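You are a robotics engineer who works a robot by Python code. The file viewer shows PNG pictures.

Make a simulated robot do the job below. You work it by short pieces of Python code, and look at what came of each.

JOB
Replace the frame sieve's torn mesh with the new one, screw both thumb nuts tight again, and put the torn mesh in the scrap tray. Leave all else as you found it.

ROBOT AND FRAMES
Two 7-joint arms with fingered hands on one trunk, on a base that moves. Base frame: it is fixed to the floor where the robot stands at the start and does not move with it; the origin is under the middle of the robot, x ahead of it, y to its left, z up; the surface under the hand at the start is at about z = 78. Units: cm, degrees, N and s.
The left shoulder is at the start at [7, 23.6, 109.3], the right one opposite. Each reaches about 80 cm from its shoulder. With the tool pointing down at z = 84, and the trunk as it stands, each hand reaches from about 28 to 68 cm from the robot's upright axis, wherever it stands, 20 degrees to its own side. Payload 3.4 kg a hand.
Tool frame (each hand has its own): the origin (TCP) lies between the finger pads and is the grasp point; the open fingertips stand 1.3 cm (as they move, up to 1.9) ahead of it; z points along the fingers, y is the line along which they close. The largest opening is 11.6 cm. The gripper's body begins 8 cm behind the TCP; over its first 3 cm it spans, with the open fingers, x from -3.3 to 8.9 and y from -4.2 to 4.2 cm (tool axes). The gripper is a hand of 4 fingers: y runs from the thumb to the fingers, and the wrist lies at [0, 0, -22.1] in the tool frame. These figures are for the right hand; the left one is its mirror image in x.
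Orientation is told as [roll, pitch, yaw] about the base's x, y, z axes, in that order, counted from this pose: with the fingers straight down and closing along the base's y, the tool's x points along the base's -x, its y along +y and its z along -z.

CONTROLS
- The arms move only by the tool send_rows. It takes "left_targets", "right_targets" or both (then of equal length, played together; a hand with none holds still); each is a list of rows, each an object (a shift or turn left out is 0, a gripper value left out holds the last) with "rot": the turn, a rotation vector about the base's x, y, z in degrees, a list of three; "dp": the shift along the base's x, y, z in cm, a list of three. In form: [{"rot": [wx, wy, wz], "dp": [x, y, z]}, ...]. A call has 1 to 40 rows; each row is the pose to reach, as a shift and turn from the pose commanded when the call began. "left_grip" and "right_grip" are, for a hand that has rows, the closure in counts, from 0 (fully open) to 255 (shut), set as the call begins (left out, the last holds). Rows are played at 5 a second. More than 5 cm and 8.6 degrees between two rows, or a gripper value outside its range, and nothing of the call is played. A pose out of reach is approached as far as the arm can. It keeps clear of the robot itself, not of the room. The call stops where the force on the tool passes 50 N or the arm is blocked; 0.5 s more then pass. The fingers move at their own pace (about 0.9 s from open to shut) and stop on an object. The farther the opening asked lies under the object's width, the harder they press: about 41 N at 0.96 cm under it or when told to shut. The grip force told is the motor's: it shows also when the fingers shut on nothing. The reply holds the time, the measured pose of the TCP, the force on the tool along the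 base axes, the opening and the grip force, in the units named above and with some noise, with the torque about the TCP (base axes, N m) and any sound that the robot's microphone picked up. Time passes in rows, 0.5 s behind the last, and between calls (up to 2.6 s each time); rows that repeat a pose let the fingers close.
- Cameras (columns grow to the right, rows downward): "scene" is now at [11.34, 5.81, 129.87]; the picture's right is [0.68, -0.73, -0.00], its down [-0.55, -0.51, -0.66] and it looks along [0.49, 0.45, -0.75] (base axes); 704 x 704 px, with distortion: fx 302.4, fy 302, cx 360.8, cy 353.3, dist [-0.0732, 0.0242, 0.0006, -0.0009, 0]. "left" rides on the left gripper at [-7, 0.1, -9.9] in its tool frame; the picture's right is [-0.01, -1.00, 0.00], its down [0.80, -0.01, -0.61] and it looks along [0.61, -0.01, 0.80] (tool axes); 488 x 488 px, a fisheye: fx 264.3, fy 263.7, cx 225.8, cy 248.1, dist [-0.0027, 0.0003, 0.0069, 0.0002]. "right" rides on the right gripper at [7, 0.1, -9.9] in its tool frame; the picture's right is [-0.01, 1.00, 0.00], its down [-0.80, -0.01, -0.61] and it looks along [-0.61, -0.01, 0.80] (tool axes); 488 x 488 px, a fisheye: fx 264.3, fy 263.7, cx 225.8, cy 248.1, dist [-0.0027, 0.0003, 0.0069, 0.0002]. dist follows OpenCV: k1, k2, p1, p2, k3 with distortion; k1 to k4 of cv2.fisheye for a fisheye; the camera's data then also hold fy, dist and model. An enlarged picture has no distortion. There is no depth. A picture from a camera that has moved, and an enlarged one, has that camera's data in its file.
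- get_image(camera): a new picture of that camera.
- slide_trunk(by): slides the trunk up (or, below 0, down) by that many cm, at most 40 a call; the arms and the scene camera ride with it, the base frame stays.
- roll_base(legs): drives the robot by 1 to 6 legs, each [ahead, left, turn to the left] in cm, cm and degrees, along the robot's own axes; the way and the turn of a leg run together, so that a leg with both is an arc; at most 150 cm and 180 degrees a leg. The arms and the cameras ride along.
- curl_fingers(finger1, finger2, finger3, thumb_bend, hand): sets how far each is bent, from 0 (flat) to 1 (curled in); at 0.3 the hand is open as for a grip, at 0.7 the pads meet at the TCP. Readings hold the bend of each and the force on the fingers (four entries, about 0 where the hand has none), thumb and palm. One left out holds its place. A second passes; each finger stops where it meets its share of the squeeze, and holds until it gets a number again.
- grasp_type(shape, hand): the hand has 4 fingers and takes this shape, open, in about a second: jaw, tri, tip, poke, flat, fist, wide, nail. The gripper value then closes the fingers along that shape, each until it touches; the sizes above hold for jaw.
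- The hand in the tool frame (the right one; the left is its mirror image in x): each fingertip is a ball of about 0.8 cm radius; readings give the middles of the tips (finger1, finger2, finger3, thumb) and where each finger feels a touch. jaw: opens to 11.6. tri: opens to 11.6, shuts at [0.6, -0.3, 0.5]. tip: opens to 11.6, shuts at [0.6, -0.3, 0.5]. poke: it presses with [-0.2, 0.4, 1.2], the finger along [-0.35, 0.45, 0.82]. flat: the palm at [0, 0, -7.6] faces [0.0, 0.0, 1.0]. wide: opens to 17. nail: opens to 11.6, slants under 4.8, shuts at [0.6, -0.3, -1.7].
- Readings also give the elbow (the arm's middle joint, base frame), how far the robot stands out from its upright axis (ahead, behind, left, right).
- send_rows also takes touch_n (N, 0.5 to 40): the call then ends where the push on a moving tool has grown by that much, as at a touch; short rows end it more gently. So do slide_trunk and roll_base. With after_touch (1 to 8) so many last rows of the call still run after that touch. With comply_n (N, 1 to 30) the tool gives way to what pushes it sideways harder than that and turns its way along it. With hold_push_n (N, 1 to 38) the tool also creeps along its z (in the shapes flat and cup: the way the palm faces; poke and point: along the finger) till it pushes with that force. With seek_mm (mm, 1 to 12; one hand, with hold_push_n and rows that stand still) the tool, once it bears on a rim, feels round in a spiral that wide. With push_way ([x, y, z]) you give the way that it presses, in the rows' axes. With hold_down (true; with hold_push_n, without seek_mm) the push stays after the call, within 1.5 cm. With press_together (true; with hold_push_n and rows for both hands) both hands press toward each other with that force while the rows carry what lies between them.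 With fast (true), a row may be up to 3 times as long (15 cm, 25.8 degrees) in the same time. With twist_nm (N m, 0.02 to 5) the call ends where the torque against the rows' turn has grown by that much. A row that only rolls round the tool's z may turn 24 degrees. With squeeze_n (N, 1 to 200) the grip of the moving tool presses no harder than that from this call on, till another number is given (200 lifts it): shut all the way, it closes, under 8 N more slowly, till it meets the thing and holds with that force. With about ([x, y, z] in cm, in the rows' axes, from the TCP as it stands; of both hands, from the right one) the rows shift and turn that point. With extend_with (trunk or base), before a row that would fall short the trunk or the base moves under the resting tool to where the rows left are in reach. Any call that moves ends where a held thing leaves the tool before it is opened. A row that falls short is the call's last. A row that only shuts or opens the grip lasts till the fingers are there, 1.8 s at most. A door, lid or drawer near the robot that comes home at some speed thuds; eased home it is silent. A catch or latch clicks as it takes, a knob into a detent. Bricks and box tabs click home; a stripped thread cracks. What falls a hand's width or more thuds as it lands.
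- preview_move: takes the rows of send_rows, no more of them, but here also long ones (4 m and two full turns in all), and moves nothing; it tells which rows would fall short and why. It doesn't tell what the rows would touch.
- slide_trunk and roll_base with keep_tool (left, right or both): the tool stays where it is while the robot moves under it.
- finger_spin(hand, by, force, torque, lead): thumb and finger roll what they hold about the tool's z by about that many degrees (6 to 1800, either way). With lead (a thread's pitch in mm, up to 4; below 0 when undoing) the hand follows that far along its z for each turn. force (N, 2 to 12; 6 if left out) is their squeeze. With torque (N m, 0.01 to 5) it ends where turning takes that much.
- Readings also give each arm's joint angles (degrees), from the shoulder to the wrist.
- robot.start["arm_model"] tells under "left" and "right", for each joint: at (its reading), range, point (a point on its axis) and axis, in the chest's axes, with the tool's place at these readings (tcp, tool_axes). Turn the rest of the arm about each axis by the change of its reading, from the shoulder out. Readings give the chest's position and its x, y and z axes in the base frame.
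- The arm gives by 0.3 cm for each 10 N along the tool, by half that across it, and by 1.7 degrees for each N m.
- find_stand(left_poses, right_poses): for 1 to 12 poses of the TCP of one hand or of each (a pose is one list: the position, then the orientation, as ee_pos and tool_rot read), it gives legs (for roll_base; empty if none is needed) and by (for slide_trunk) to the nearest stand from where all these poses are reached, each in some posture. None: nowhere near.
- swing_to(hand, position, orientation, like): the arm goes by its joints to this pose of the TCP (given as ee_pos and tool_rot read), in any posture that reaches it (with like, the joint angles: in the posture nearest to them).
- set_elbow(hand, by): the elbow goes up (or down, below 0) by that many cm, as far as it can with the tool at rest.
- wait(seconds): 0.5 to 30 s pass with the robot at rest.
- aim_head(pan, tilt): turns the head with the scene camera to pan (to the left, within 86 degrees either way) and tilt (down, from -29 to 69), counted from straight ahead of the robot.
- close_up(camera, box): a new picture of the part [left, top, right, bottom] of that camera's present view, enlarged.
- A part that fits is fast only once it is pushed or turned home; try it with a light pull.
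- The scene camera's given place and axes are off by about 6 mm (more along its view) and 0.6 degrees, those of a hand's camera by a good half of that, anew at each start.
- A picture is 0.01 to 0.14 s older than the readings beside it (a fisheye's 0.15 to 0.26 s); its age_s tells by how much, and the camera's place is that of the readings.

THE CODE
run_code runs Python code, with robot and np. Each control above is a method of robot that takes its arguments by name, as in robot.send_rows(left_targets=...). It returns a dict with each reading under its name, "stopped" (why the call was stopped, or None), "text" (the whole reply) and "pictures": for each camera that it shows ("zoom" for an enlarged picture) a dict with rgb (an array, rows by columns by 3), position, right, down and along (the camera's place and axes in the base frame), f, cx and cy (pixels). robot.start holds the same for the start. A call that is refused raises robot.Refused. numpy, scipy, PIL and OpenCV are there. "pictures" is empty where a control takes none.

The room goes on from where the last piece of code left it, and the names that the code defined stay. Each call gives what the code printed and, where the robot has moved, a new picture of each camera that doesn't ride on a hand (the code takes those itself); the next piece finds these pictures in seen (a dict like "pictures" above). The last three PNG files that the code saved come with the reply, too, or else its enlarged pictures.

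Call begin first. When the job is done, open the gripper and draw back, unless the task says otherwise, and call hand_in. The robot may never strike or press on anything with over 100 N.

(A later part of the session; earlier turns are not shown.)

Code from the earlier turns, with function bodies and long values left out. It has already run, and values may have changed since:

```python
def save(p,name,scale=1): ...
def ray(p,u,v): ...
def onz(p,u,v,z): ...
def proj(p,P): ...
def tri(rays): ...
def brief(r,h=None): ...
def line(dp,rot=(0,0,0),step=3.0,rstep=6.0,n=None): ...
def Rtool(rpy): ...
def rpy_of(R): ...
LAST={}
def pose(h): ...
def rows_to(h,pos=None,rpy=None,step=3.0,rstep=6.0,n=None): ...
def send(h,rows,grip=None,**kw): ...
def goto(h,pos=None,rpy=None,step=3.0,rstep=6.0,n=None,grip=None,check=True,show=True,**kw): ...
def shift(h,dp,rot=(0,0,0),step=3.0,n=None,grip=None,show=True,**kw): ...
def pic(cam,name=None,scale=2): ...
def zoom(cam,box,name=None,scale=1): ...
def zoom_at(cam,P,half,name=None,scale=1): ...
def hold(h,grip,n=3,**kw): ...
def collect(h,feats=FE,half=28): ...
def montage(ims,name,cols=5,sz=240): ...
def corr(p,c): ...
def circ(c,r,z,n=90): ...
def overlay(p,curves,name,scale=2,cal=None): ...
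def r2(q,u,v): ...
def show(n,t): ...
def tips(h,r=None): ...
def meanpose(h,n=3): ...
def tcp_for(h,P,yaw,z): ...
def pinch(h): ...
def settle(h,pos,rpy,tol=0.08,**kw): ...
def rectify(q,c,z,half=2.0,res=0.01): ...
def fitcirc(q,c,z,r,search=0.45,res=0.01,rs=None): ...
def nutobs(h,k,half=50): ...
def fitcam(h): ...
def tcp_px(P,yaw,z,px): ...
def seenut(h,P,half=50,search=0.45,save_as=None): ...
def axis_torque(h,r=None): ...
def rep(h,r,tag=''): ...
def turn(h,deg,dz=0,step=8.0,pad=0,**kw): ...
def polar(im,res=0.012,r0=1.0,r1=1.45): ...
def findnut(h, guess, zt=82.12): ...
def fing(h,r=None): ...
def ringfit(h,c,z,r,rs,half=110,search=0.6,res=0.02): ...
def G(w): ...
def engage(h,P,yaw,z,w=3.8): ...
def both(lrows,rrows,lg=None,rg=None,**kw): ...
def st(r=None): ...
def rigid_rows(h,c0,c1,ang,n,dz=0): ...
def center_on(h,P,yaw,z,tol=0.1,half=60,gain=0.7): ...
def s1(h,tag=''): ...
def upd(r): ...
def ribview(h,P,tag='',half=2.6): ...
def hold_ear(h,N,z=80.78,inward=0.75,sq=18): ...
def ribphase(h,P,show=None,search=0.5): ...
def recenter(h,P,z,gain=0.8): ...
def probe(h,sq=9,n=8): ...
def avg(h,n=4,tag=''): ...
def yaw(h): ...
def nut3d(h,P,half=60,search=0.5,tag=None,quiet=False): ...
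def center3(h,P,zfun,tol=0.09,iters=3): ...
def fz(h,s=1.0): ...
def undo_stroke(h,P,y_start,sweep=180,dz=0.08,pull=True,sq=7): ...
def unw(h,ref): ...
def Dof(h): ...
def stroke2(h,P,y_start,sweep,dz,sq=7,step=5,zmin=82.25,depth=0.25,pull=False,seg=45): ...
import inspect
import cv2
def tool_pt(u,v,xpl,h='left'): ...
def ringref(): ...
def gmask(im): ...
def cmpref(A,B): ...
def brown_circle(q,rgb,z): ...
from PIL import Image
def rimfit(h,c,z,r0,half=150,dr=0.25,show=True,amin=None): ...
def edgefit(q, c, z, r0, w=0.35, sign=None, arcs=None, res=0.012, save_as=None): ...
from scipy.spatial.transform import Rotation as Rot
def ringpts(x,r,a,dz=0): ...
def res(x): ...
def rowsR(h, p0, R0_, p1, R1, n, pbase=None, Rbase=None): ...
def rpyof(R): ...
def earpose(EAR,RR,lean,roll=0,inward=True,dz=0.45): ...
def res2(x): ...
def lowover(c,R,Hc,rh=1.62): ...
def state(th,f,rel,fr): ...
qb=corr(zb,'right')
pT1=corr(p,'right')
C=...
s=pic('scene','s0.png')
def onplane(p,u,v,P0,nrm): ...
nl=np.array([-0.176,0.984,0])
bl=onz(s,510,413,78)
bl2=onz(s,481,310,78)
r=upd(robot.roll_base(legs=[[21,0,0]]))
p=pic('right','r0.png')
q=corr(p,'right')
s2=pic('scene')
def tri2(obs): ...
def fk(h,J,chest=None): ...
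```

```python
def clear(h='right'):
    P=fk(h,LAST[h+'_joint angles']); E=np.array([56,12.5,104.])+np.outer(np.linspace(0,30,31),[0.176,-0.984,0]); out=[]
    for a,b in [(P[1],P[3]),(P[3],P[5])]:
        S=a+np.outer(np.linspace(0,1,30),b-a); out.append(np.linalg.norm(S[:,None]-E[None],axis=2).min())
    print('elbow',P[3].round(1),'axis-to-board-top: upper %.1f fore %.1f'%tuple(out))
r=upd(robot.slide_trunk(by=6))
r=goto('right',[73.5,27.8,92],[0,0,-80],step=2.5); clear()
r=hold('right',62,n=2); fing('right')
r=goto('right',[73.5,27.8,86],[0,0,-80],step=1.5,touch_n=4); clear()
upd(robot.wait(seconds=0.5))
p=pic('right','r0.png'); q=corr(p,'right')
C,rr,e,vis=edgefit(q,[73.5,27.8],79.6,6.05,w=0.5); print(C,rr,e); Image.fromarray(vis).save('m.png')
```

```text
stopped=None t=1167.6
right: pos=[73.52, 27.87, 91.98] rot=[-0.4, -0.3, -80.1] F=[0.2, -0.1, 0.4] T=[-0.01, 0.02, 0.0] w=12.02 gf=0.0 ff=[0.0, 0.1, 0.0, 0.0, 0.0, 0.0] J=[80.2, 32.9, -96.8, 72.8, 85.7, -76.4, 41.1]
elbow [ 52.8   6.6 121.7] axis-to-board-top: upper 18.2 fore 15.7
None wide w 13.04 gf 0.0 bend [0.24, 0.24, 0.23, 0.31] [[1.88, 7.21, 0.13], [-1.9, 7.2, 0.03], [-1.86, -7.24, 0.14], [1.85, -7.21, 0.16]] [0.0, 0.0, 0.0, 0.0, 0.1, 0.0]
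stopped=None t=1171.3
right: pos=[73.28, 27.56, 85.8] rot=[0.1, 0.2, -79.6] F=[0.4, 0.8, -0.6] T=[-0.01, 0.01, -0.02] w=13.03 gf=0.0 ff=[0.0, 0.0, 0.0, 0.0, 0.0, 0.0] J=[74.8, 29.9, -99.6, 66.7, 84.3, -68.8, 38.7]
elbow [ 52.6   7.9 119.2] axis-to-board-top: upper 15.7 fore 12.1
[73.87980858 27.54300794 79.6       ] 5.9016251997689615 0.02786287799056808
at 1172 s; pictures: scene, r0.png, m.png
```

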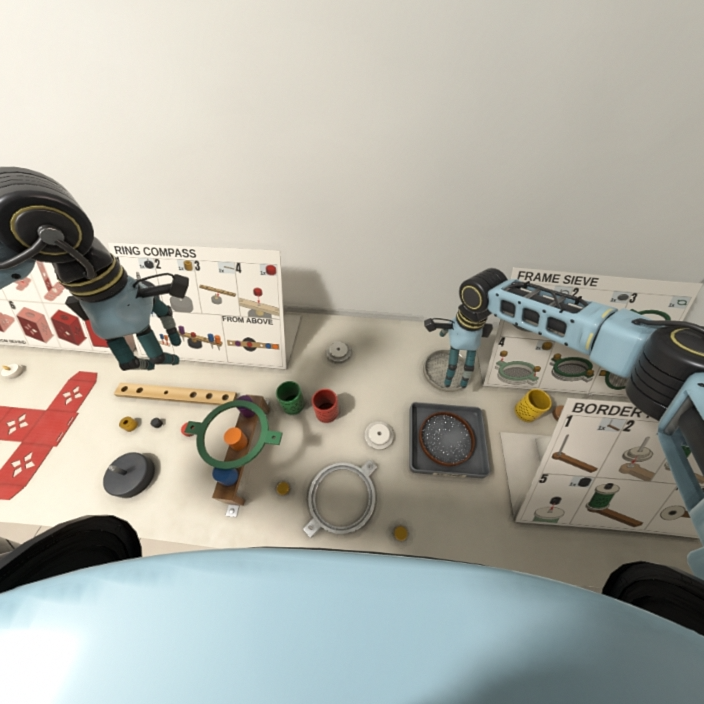

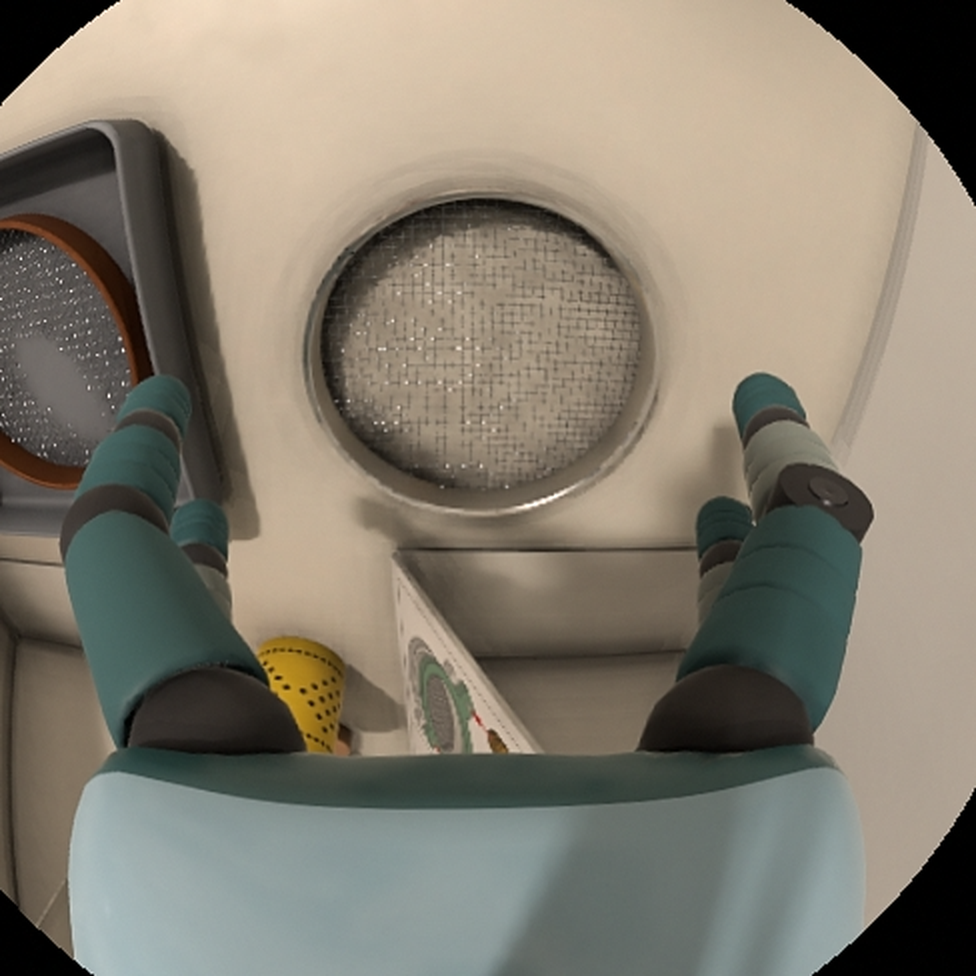

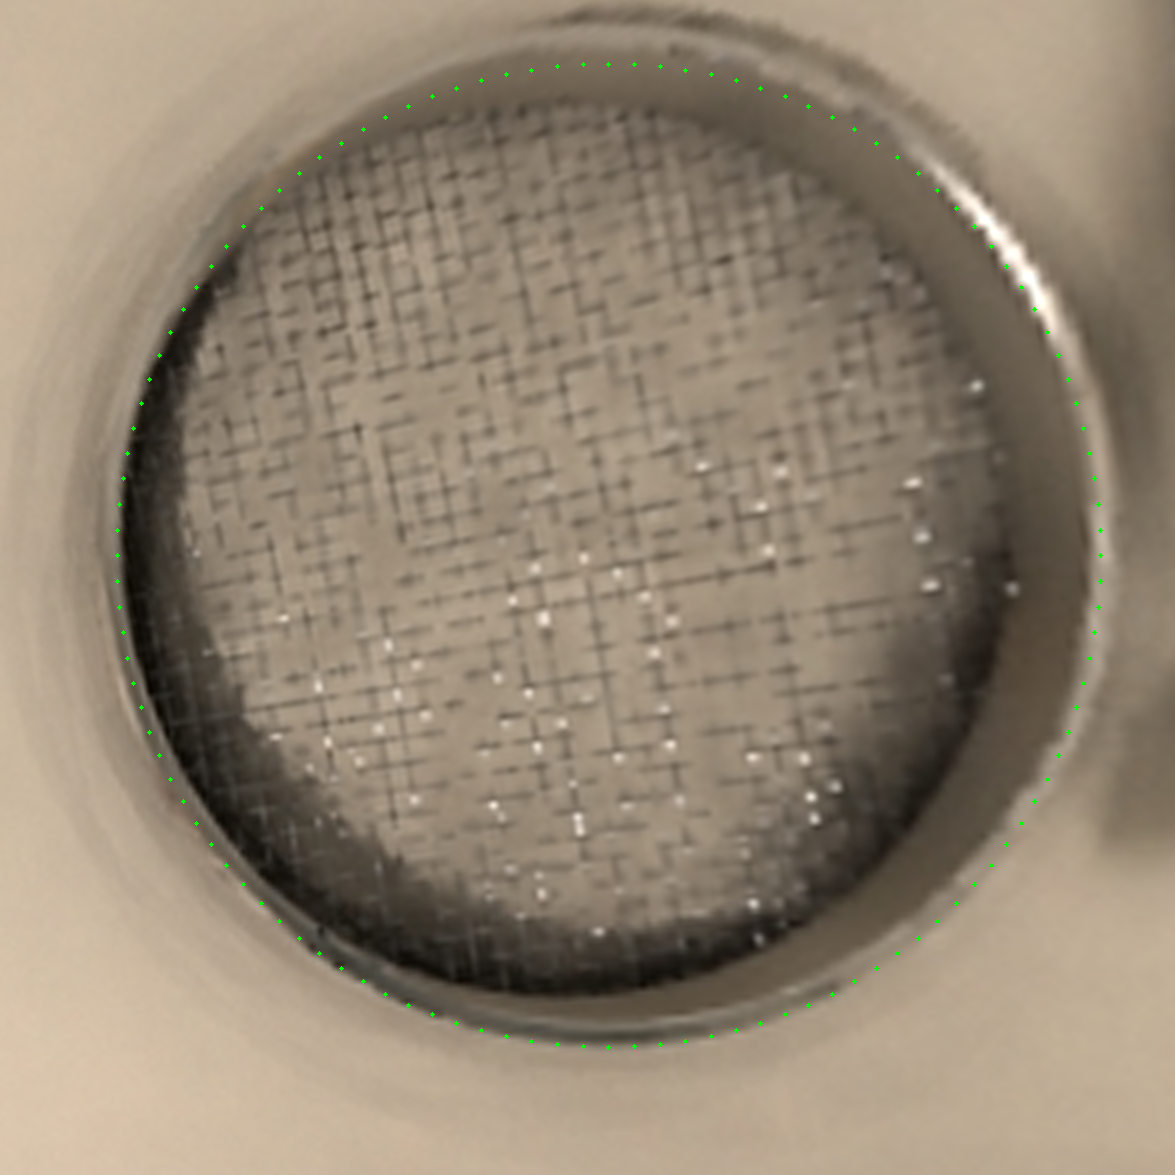

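```python
zz=zoom_at('right',[74.15,27.56,79],100,'new.png')
r=goto('right',[74.15,27.56,81.8],[0,0,-80],step=1.2,touch_n=4); clear()
upd(robot.wait(seconds=0.7))
zz=zoom_at('right',[74.15,27.56,79.6],135); q=corr(zz,'right')
pp,R=pose('right')
im=rectify(q,pp,79.62,7.2,0.015)
for rad,col in [(6.1,(0,255,0))]:
    for a in np.arange(0,360,4): cv2.circle(im,(int(480+rad/0.015*np.cos(np.radians(a))),int(480+rad/0.015*np.sin(np.radians(a)))),1,col,-1)
Image.fromarray(im).save('m.png'); print(pp)
```

```text
stopped=None t=1174.1
right: pos=[74.32, 27.67, 81.94] rot=[-0.1, 0.1, -80.0] F=[0.5, -0.3, 0.3] T=[-0.01, 0.01, -0.02] w=13.03 gf=0.1 ff=[0.0, 0.0, 0.1, 0.0, 0.0, 0.0] J=[70.0, 24.2, -98.9, 55.2, 84.2, -65.5, 33.8]
elbow [ 52.4  10.4 116.9] axis-to-board-top: upper 13.5 fore 10.0
[74.33 27.67 81.94]
at 1175 s; pictures: scene, new.png, m.png
```

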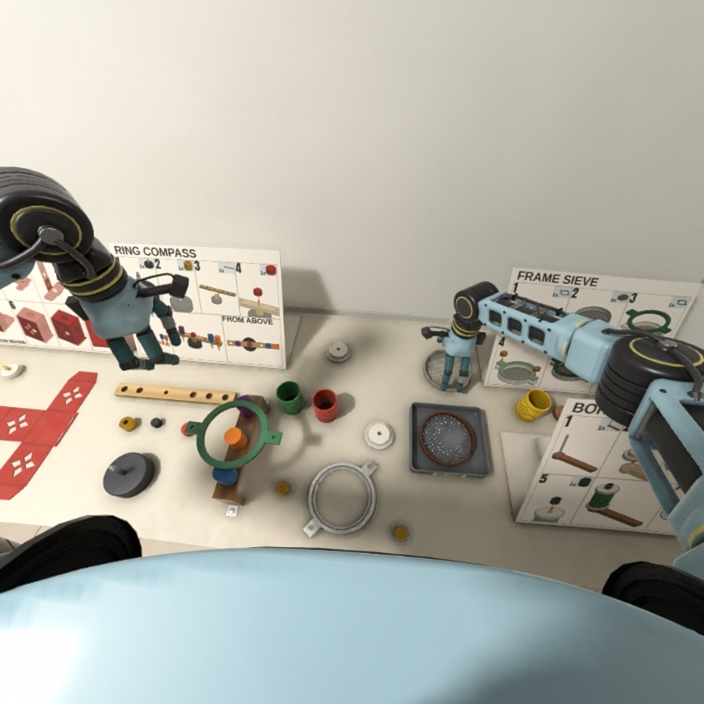

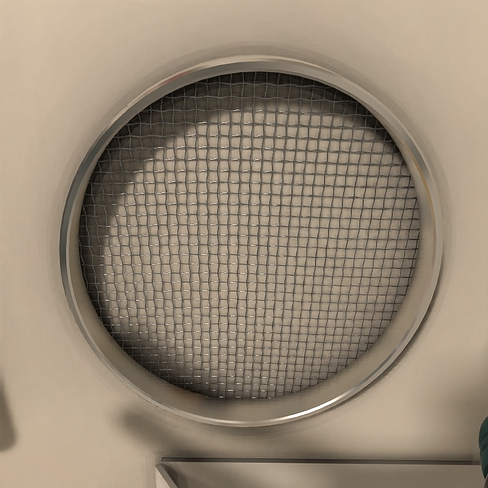

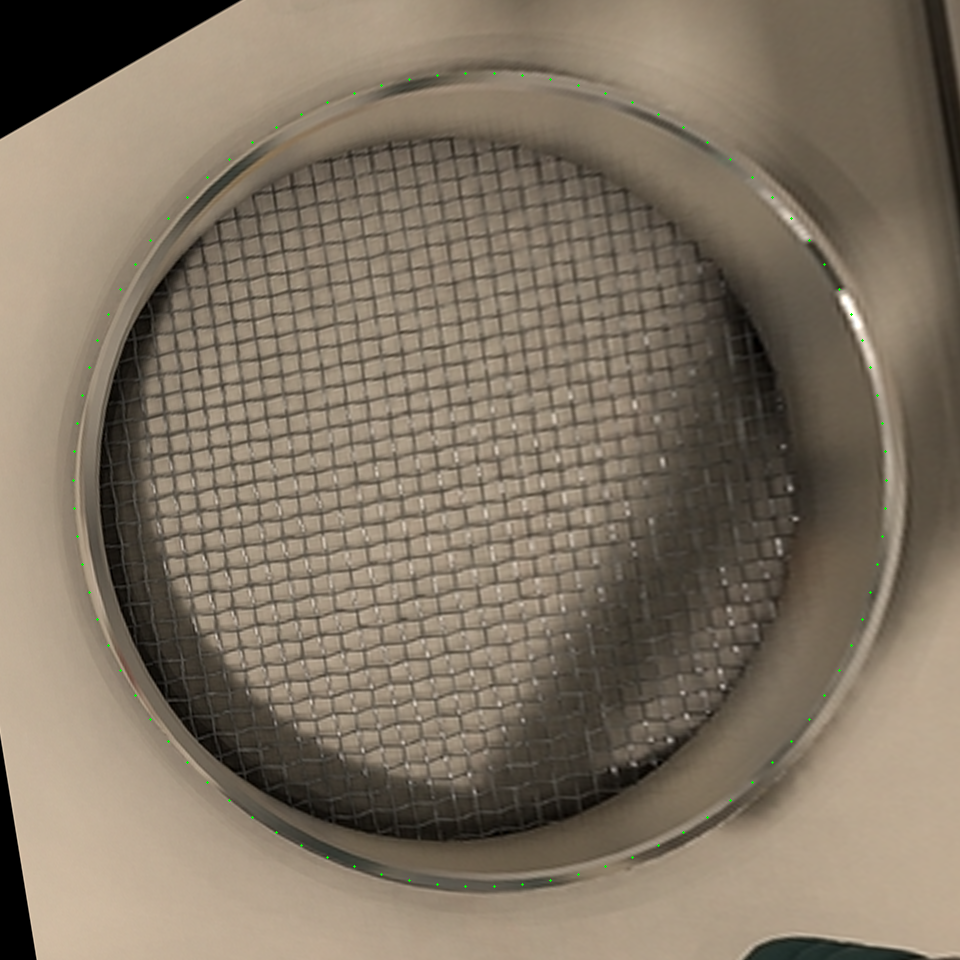

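```python
r=shift('right',[0,-0.05,-2.2],n=8,touch_n=3); clear()
r=hold('right',255,n=10,squeeze_n=4); fing('right'); print(r.get('right_touch')); brief(r,'right')
print('f0',fz('right',0.5))
def heldpic(tz=0.25,name='m.png'):
    zz=zoom('right',[85,75,375,365]); q=corr(zz,'right'); pp,R=pose('right')
    g=(np.arange(960)-479.5)*0.015; Xg,Yg=np.meshgrid(g,g)
    P=pp+np.stack([-Yg.ravel(),Xg.ravel(),np.full(Xg.size,tz)],1)@R.T
    uv=proj(q,P).astype(np.float32); im=cv2.remap(q['rgb'],uv[:,0].reshape(960,960),uv[:,1].reshape(960,960),cv2.INTER_CUBIC)
    for a in np.arange(0,360,4): cv2.circle(im,(int(480+6.1/0.015*np.cos(np.radians(a))),int(480+6.1/0.015*np.sin(np.radians(a)))),1,(0,255,0),-1)
    if name: Image.fromarray(im).save(name)
    return im
a0=heldpic(0.0,'m0.png')
r=shift('right',[0,0,0.6],n=5,touch_n=3); fing('right'); print(r.get('right_touch'))
print('f1',fz('right',1.0))
a1=heldpic(0.0,'m.png')
```

```text
stopped=None t=1176.7
right: pos=[74.44, 27.58, 79.78] rot=[-0.1, 0.1, -80.1] F=[0.4, 0.0, -0.3] T=[-0.03, -0.02, 0.0] w=13.03 gf=0.0 ff=[0.1, 0.0, 0.0, 0.0, 0.0, 0.1] J=[67.5, 21.7, -98.5, 50.1, 84.1, -63.7, 31.5]
elbow [ 52.1  11.5 115.7] axis-to-board-top: upper 12.4 fore 8.9
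None wide w 11.58 gf 4.1 bend [0.31, 0.3, 0.3, 0.3] [[1.87, 6.47, 0.49], [-1.98, 6.6, 0.46], [-1.96, -6.64, 0.41], [1.9, -6.48, 0.41]] [4.5, 3.8, 4.4, 0.0, 3.1, 0.0]
[[1.57, 5.87, 0.29], [-1.86, 5.97, 0.29], [-1.75, -6.01, 0.23], [1.73, -5.78, 0.32]]
stopped=None t=1179.7
right: pos=[74.34, 27.68, 79.9] rot=[-0.1, 0.1, -80.1] F=[0.7, -0.2, 2.6] T=[0.04, -0.02, 0.01] w=11.58 gf=4.1 ff=[4.5, 3.8, 4.4, 0.0, 3.1, 0.0] J=[67.6, 21.8, -98.5, 50.3, 84.0, -63.6, 31.6]
f0 1.71
stopped=None t=1181.7
right: pos=[74.31, 27.66, 80.4] rot=[-0.1, 0.1, -80.1] F=[0.7, 0.4, -0.7] T=[0.02, 0.02, 0.0] w=11.58 gf=3.6 ff=[3.8, 3.8, 4.6, 0.1, 3.1, 0.0] J=[68.1, 22.4, -98.4, 51.6, 83.9, -64.2, 32.2]
None wide w 11.58 gf 3.6 bend [0.31, 0.3, 0.3, 0.3] [[1.87, 6.47, 0.49], [-1.98, 6.6, 0.46], [-1.96, -6.64, 0.41], [1.9, -6.48, 0.41]] [3.8, 3.8, 4.6, 0.1, 3.1, 0.0]
[[1.57, 5.95, 0.34], [-1.83, 6.04, 0.36], [-1.85, -6.0, 0.34], [1.62, -5.91, 0.33]]
f1 -0.52
at 1183 s; pictures: scene, m0.png, m.png
```

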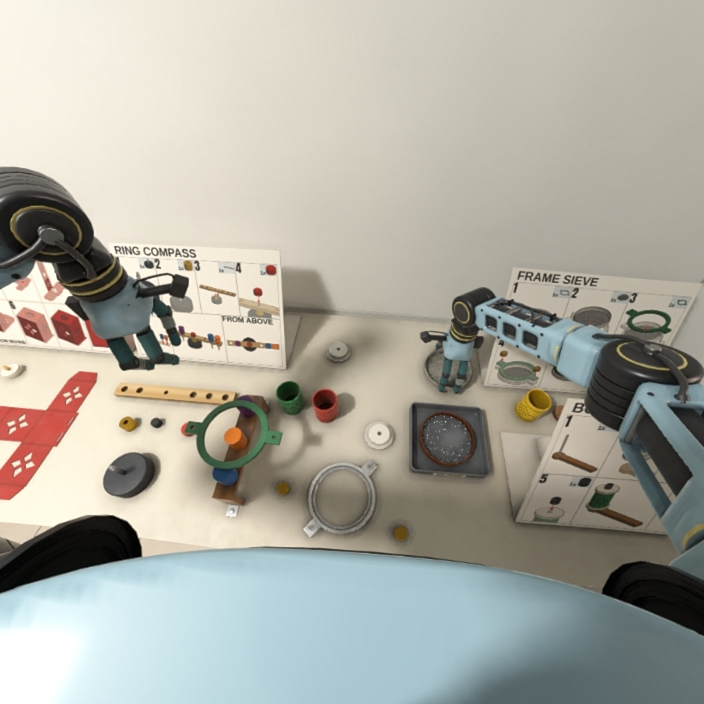

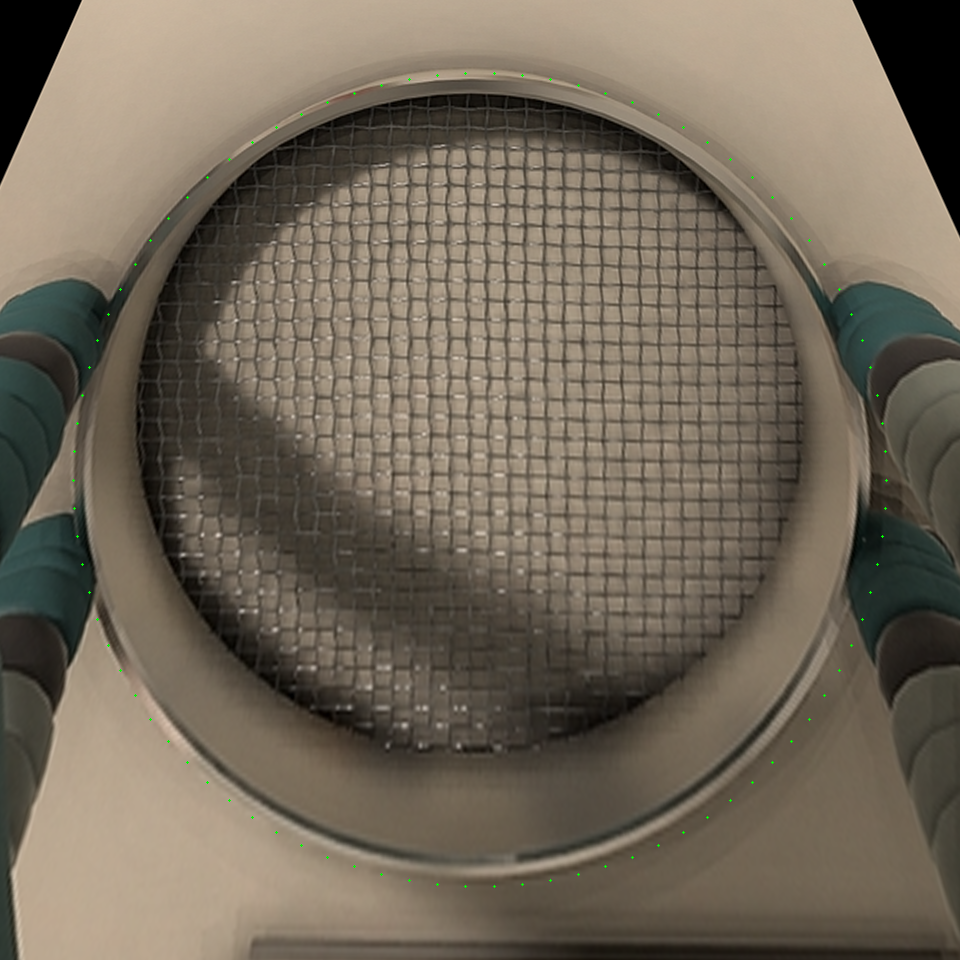

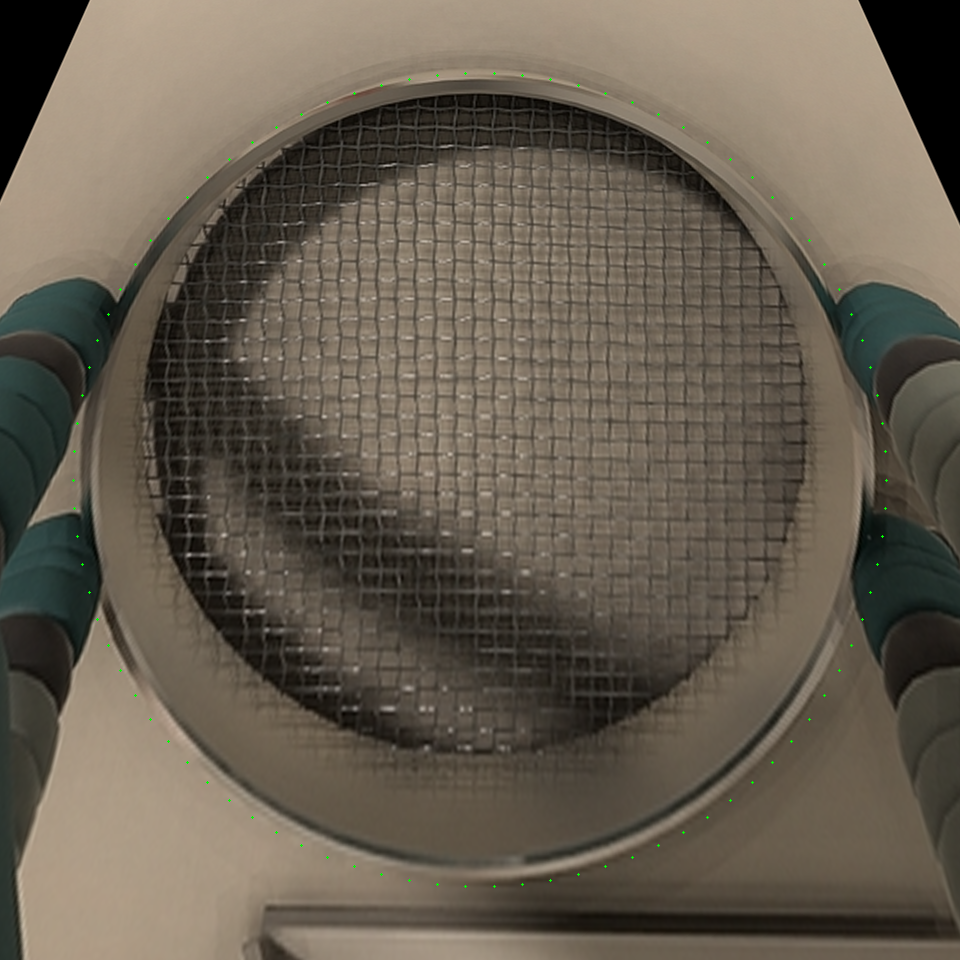

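```python
r=shift('right',[0,0,4.6],n=5)
r=goto('right',[70,41,85.5],[0,0,-80],step=1.8); clear()
a2=heldpic(0.0,None)
r=upd(robot.roll_base(legs=[[-21,0,0]])); brief(r); print([l for l in r['text'].split('\n') if 'robot x' in l or 'chest pos' in l])
r=goto('right',[37.6,45.15,84.6],[0,0,-29],step=1.8,rstep=6)
upd(robot.wait(seconds=0.7)); fing('right')
a3=heldpic(0.0,'m.png')
zb=zoom('right',[85,60,375,350],'base.png'); qb=corr(zb,'right')
```

```text
stopped=None t=1184.1
right: pos=[74.29, 27.61, 84.99] rot=[0.0, 0.1, -80.1] F=[0.6, -0.1, -0.1] T=[0.0, 0.0, -0.01] w=11.58 gf=4.1 ff=[3.8, 3.9, 4.6, 0.0, 3.1, 0.0] J=[73.8, 27.4, -99.3, 61.2, 85.0, -68.2, 36.2]
stopped=None t=1186.9
right: pos=[70.14, 41.12, 85.51] rot=[-0.1, 0.1, -80.1] F=[0.4, 0.1, -0.4] T=[0.04, 0.03, 0.0] w=11.58 gf=3.9 ff=[3.8, 3.9, 4.5, 0.0, 3.0, 0.0] J=[73.0, 9.4, -98.9, 55.7, 82.3, -70.9, 49.1]
elbow [ 52.7  17.7 117.9] axis-to-board-top: upper 15.2 fore 15.0
stopped=None t=1189.0
left: pos=[24.49, 71.97, 108.95] rot=[0.2, 0.2, -60.1] F=[-0.3, -0.3, -0.7] T=[-0.01, 0.01, -0.04] w=2.1 gf=0.0 ff=[0.0, 0.0, 0.1, 0.0, 0.0, 0.0] J=[76.7, 85.5, -66.6, 127.2, -85.0, 98.8, -118.5]
right: pos=[49.03, 37.11, 85.59] rot=[0.0, 0.1, -80.1] F=[0.4, -0.4, -1.5] T=[-0.03, 0.02, -0.01] w=11.42 gf=4.1 ff=[4.1, 4.1, 4.5, 0.1, 3.6, 0.0] J=[73.1, 9.5, -98.9, 55.8, 82.3, -70.9, 49.1]
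['robot x, y, heading: [-5.5, 33.29, 10.2]', 'chest position: [-5.33, 33.13, 126.35]']
stopped=None t=1191.2
right: pos=[37.64, 45.09, 84.51] rot=[0.0, 0.2, -29.1] F=[0.0, 0.5, -0.8] T=[-0.01, 0.0, -0.02] w=11.42 gf=3.9 ff=[4.0, 4.0, 4.6, 0.0, 3.5, 0.0] J=[72.0, 2.4, -103.6, 70.3, 77.1, -70.8, 21.4]
None wide w 11.42 gf 4.1 bend [0.31, 0.3, 0.3, 0.31] [[1.87, 6.47, 0.49], [-1.98, 6.6, 0.46], [-1.96, -6.64, 0.41], [1.9, -6.48, 0.41]] [4.1, 4.0, 4.6, 0.0, 3.5, 0.0]
at 1192 s; pictures: scene, m.png, base.png
```

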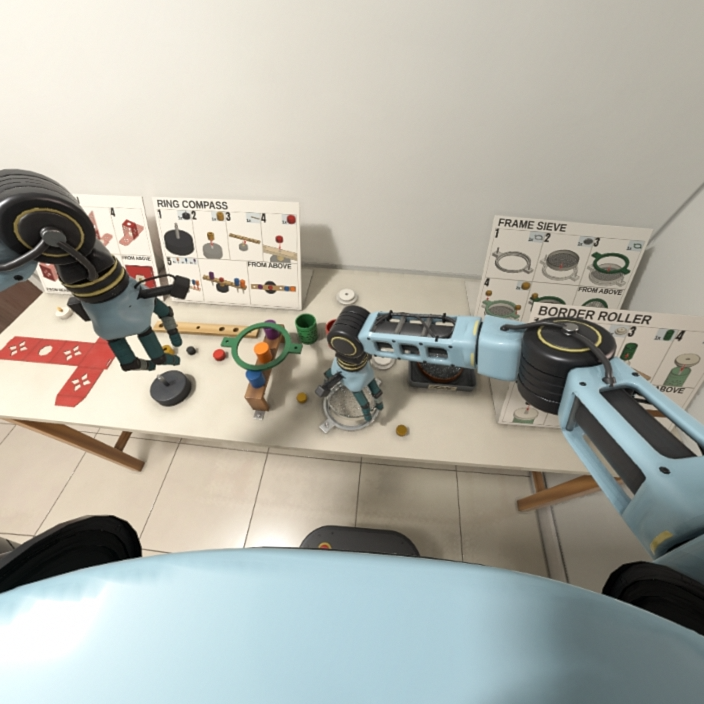

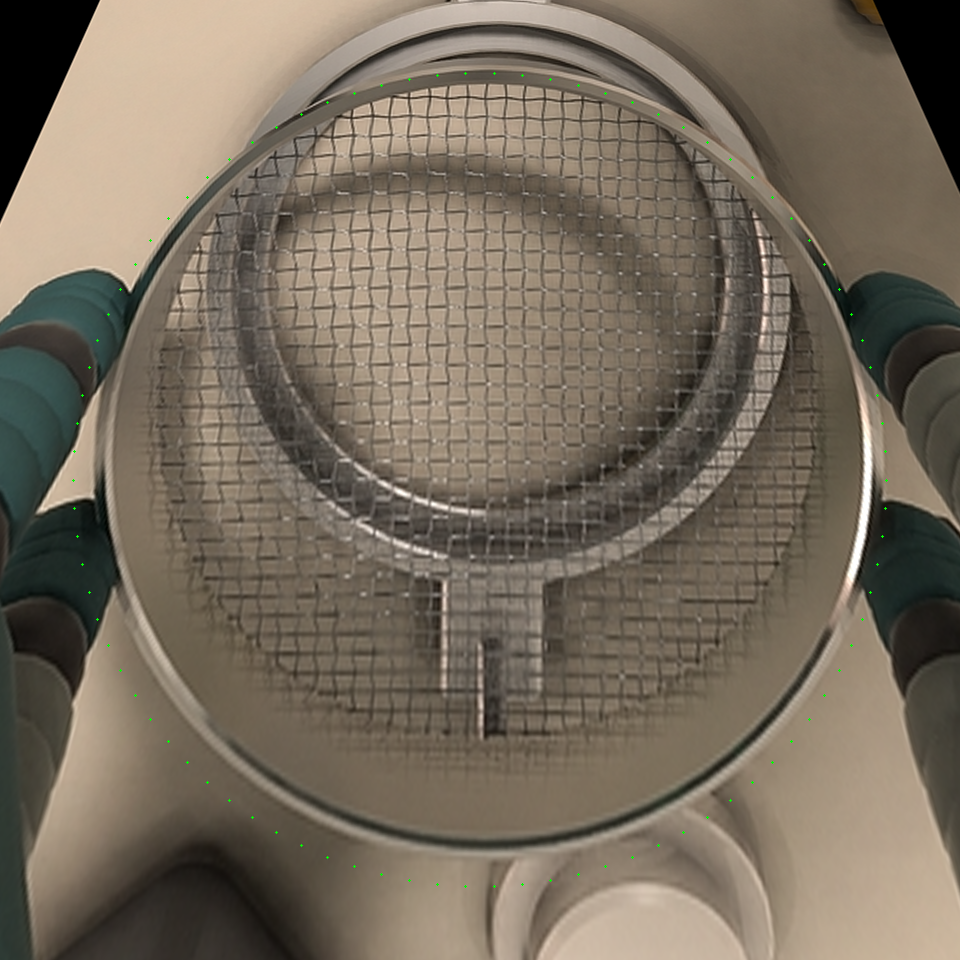

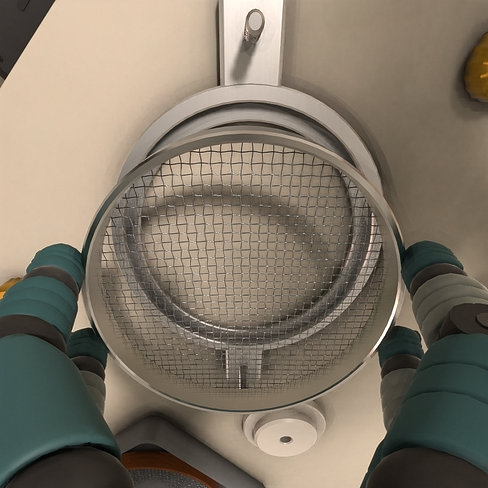

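```python
rr_=robot.close_up(camera='right',box=[85,60,375,350]); print([k for k in rr_.keys()][:40]); print({k:(np.round(v,4).tolist() if k!='rgb' and not isinstance(v,str) else None) for k,v in rr_['pictures']['zoom'].items()})
rr_=robot.get_image(camera='right'); print({k:(np.round(v,4).tolist() if k!='rgb' and not isinstance(v,str) else None) for k,v in rr_['pictures']['right'].items()}); print(rr_.get('right_ee_pos'),LAST['right_ee_pos'])
```

```text
['stopped', 'text', '1.21 times; it has an f, cx and cy of its own', 'pictures']
{'position': [31.57, 48.74, 94.39], 'right': [0.4945, 0.8692, -0.0001], 'down': [0.6937, -0.3946, 0.6025], 'along': [0.5237, -0.298, -0.7981], 'f': 318.5, 'cx': 234.6, 'cy': 330.4, 'age_s': 0.251, 'rgb': None}
{'position': [31.57, 48.74, 94.39], 'right': [0.4945, 0.8692, -0.0001], 'down': [0.6937, -0.3946, 0.6025], 'along': [0.5237, -0.298, -0.7981], 'f': 264.3, 'cx': 225.8, 'cy': 248.1, 'fy': 263.7, 'dist': [-0.0027, 0.0003, 0.0069, 0.0002], 'model': None, 'age_s': 0.251, 'rgb': None}
None [37.65, 45.08, 84.52]
at 1192 s; pictures: 1994_zoom.png
```

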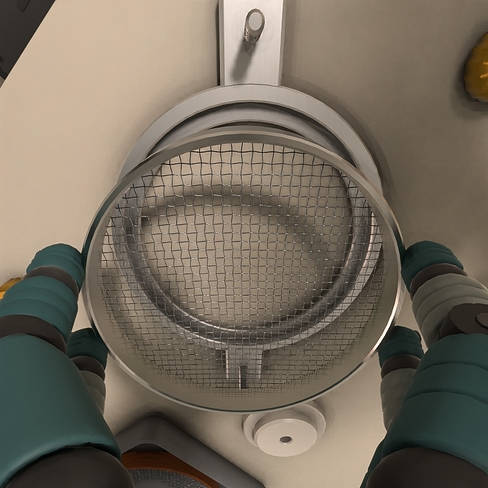

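```python
def tool_of(p,h):
    sx=1 if h=='right' else -1
    M=np.array([[-0.01,sx*1.0,0],[-0.795*sx,-0.01,-0.605],[-0.605*sx,-0.01,0.797]]).T
    U,_,Vt=np.linalg.svd(M); M=U@Vt
    A=np.stack([p['right'],p['down'],p['along']],1).astype(float); U,_,Vt=np.linalg.svd(A); A=U@Vt
    R=A@M.T
    return np.array(p['position'])-R@np.array([7*sx,0.1,-9.9]),R
def meshbase(show='m.png'):
    zz=zoom('right',[85,60,375,350]); q=corr(zz,'right'); pp,R=tool_of(zz,'right')
    Cm,rm,em,v1=edgefit(q,pp,pp[2]-0.25,6.06,w=0.15)
    Cb,rb,eb,v2=edgefit(q,[37.6,45.15],79.0,6.85,w=0.3)
    print('tcp',pp.round(2),'mesh',Cm.round(2),round(rm,2),round(em,3),'base',Cb.round(2),round(rb,2),round(eb,3),'base-mesh',(Cb-Cm)[:2].round(2))
    if show: montage([v1,v2],show,2,750)
    return Cm,Cb
Cm,Cb=meshbase()
```

```text
tcp [37.62 45.29 84.47] mesh [37.56 45.22 84.22] 6.02 0.021 base [37.66 45.16 79.  ] 6.73 0.038 base-mesh [ 0.1  -0.06]
at 1192 s; pictures: m.png
```

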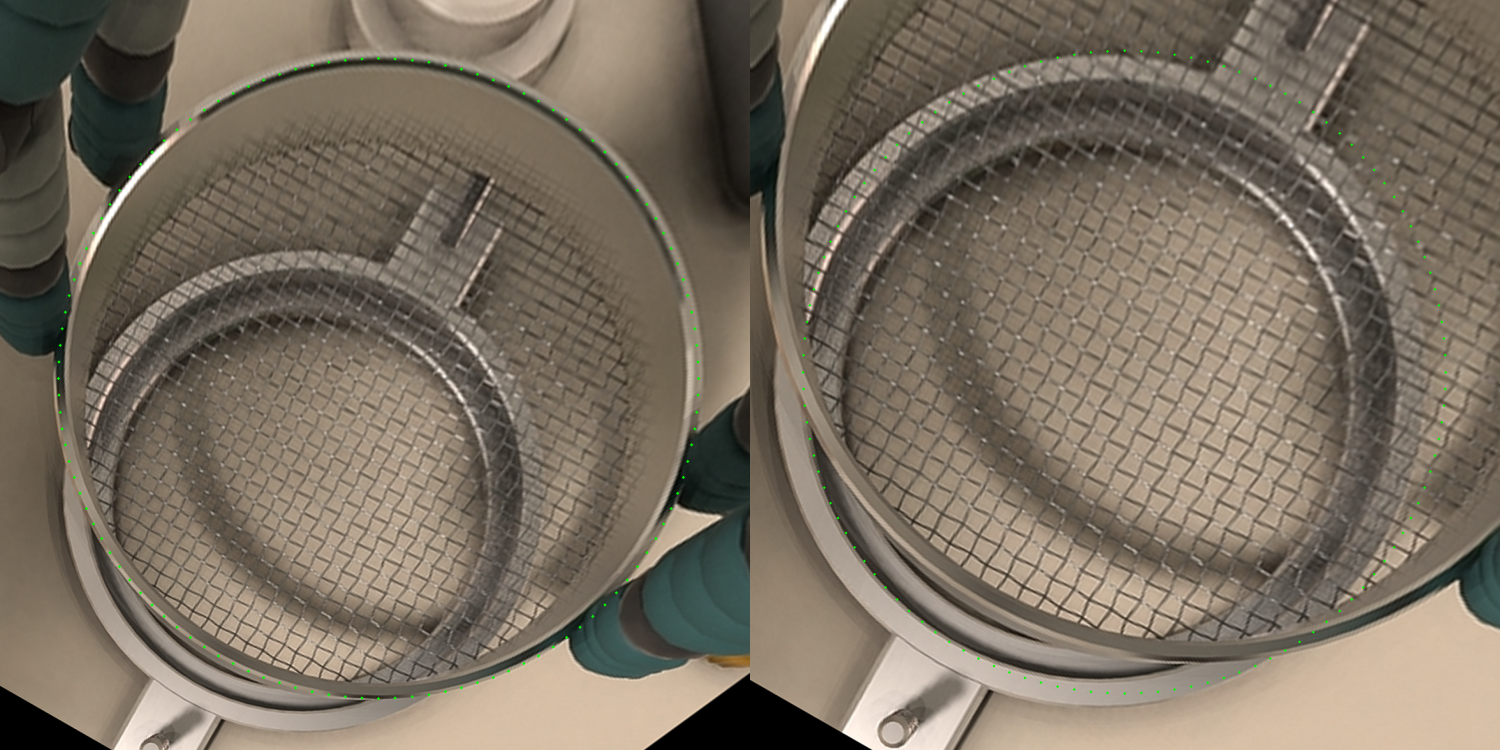

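```python
r=shift('right',[-0.12,0.33,-2.6],n=6,touch_n=3)
upd(robot.wait(seconds=0.7))
zz=zoom('right',[85,60,375,350]); q=corr(zz,'right'); pp,R=tool_of(zz,'right'); print(pp)
Cm,rm,em,v1=edgefit(q,pp,pp[2]-0.25,6.06,w=0.15); print(Cm,rm)
z2=zoom('right',[150,20,320,190]); q2=corr(z2,'right')
def ov(q,circles,scale=2):
    v=cv2.resize(q['rgb'],None,fx=scale,fy=scale,interpolation=cv2.INTER_CUBIC); a=np.radians(np.arange(0,360,3))
    for c,z,rad,col in circles:
        for u in proj(q,np.stack([c[0]+rad*np.cos(a),c[1]+rad*np.sin(a),np.full(len(a),z)],1)):
            if abs(u).max()<3000: cv2.circle(v,(int(round((u[0]+.5)*scale-.5)),int(round((u[1]+.5)*scale-.5))),1,col,-1)
    return v
cs=[(Cm,Cm[2],6.07,(0,255,0)),(Cm,79.0,6.8,(255,0,0)),(Cm,79.0,6.12,(0,0,255))]
Image.fromarray(ov(q,cs)).save('m.png'); Image.fromarray(ov(q2,cs)).save('m0.png')
s=zoom_at('scene',np.array([37.6,45.6,80]),40,'sz.png')
```

```text
stopped=None t=1193.6
right: pos=[37.69, 45.66, 81.95] rot=[-0.1, 0.3, -29.1] F=[0.0, 0.0, -1.1] T=[-0.01, -0.02, 0.01] w=11.43 gf=4.0 ff=[3.9, 3.9, 4.2, 0.0, 3.6, 0.0] J=[68.8, 0.0, -104.3, 64.9, 75.9, -68.5, 19.5]
[37.55928319 45.57840905 81.95034866]
[37.51330465 45.59344751 81.70034866] 6.021523278757896
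at 1194 s; pictures: scene, m.png, m0.png, sz.png
```

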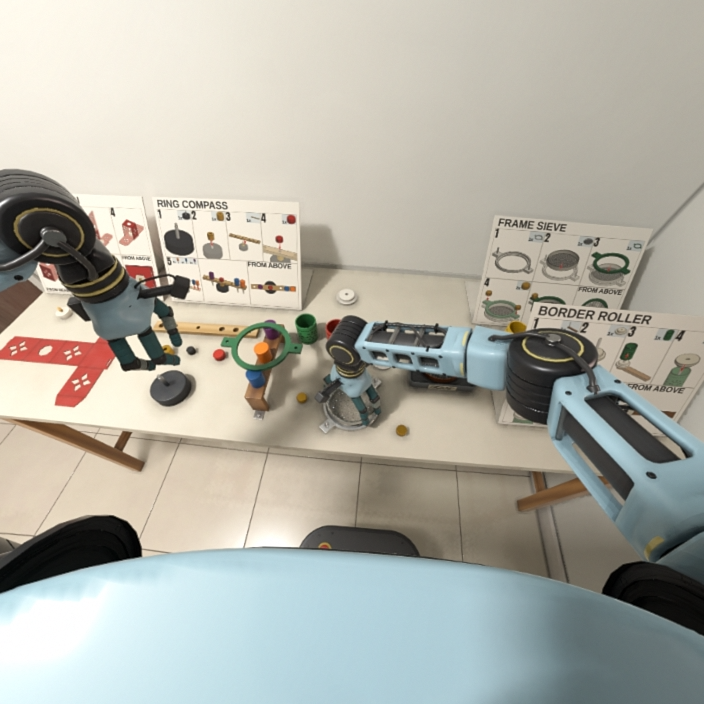

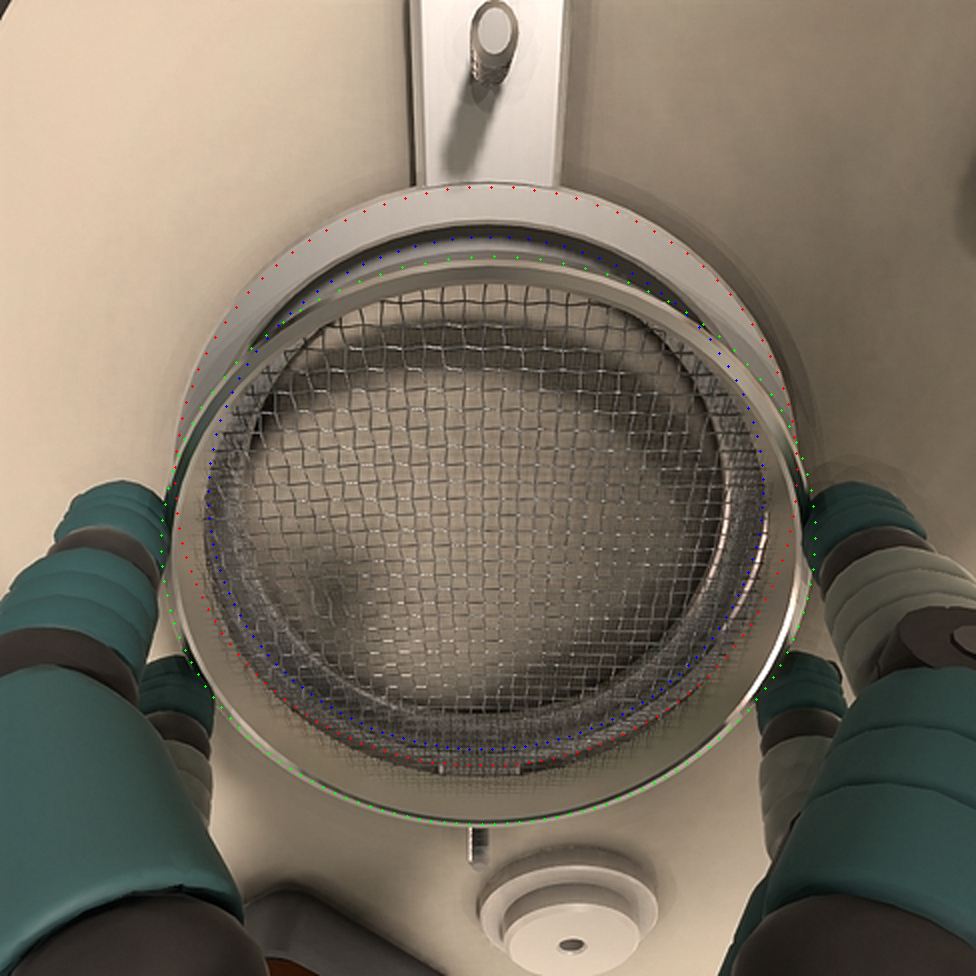

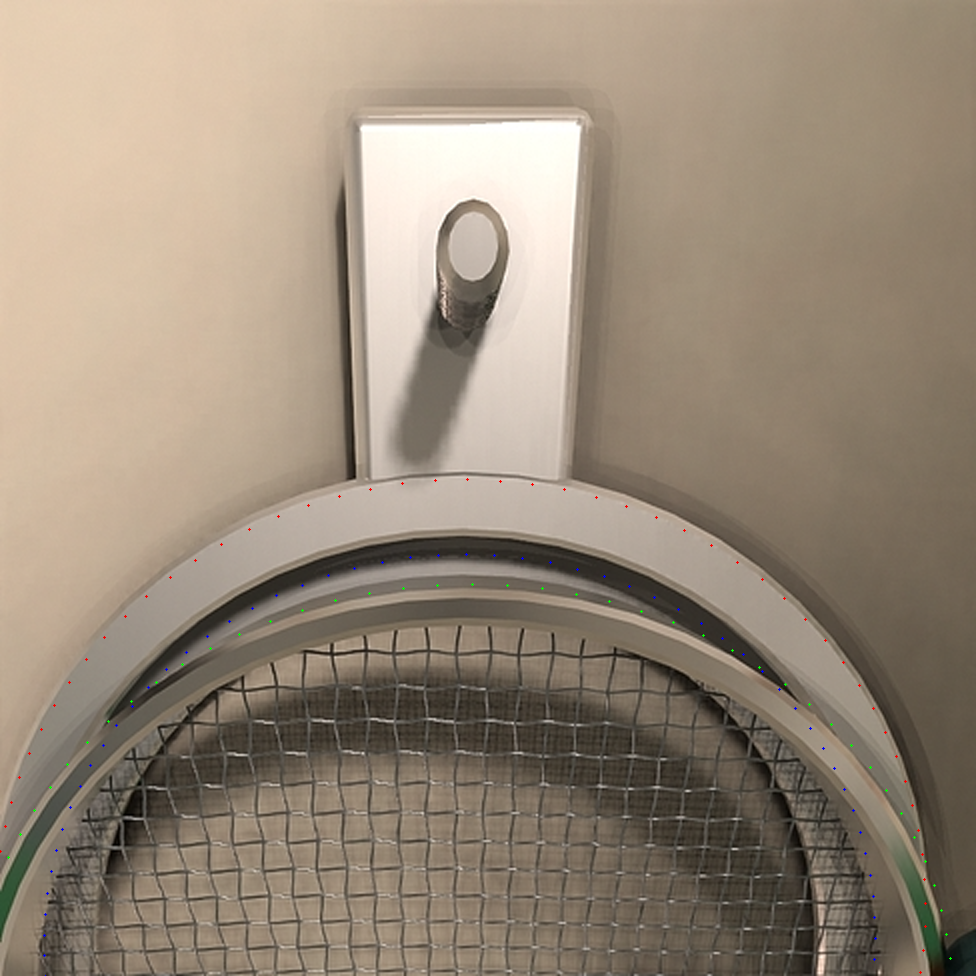

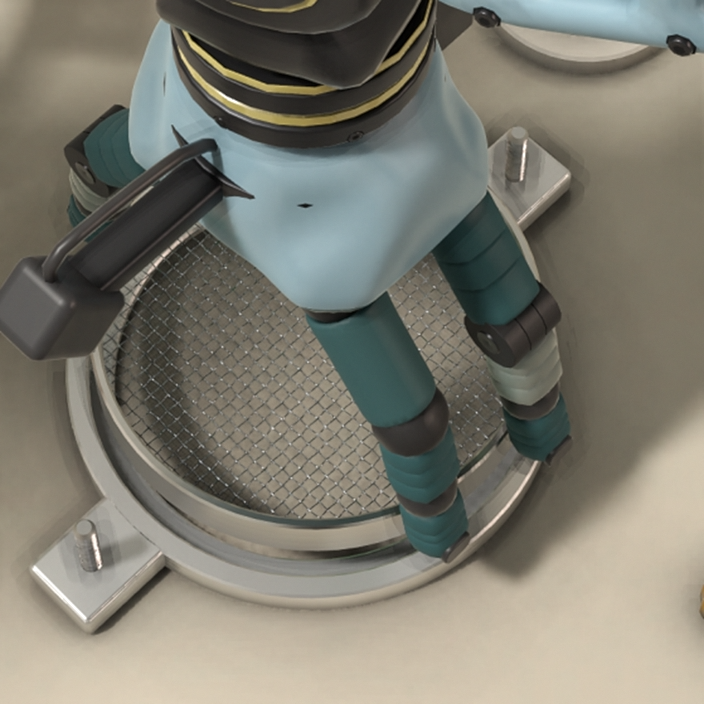

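```python
r=shift('right',[-0.04,-0.03,-2.0],n=16,touch_n=2.5); fing('right'); print(r.get('right_touch'))
print('f',fz('right',0.7)); brief(LAST,'right')
zz=zoom('right',[85,60,375,350],'m.png',2); q=corr(zz,'right'); pp,R=tool_of(zz,'right'); print(pp)
s=zoom_at('scene',np.array([37.6,45.6,80]),40,'sz.png')
```

```text
stopped=stopped in row 12 (right hand): the force on the tool changed by as much as was asked; the commanded pose now lies on the row's line, as far along as the tool got t=1197.2
right: pos=[37.59, 45.46, 80.75] rot=[-0.2, 0.3, -29.2] F=[0.5, 0.3, 0.7] T=[-0.04, 0.0, -0.01] w=11.44 gf=4.0 ff=[4.2, 3.6, 4.0, 0.1, 4.2, 0.1] J=[67.3, -0.9, -104.6, 62.6, 75.3, -67.6, 18.6]
stopped in row 12 (right hand): the force on the tool changed by as much as was asked; the commanded pose now lies on the row's line, as far along as the tool got wide w 11.44 gf 4.0 bend [0.31, 0.3, 0.29, 0.3] [[1.97, 6.39, 0.42], [-1.98, 6.6, 0.46], [-1.93, -6.74, 0.44], [1.84, -6.57, 0.43]] [4.2, 3.6, 4.0, 0.1, 4.2, 0.1]
[[1.69, 5.82, 0.53], [-1.82, 6.0, 0.3], [-1.78, -6.04, 0.22], [1.53, -5.98, 0.32]]
f 0.24
stopped=None t=1197.9
right: pos=[37.59, 45.45, 80.76] rot=[-0.2, 0.3, -29.2] F=[-0.3, -0.4, -0.6] T=[-0.05, 0.01, 0.0] w=11.47 gf=4.2 ff=[4.0, 3.8, 4.7, 0.0, 3.8, 0.0] J=[67.3, -0.9, -104.6, 62.6, 75.3, -67.6, 18.6]
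[37.59230364 45.51908057 80.68322941]
at 1198 s; pictures: scene, m.png, sz.png
```

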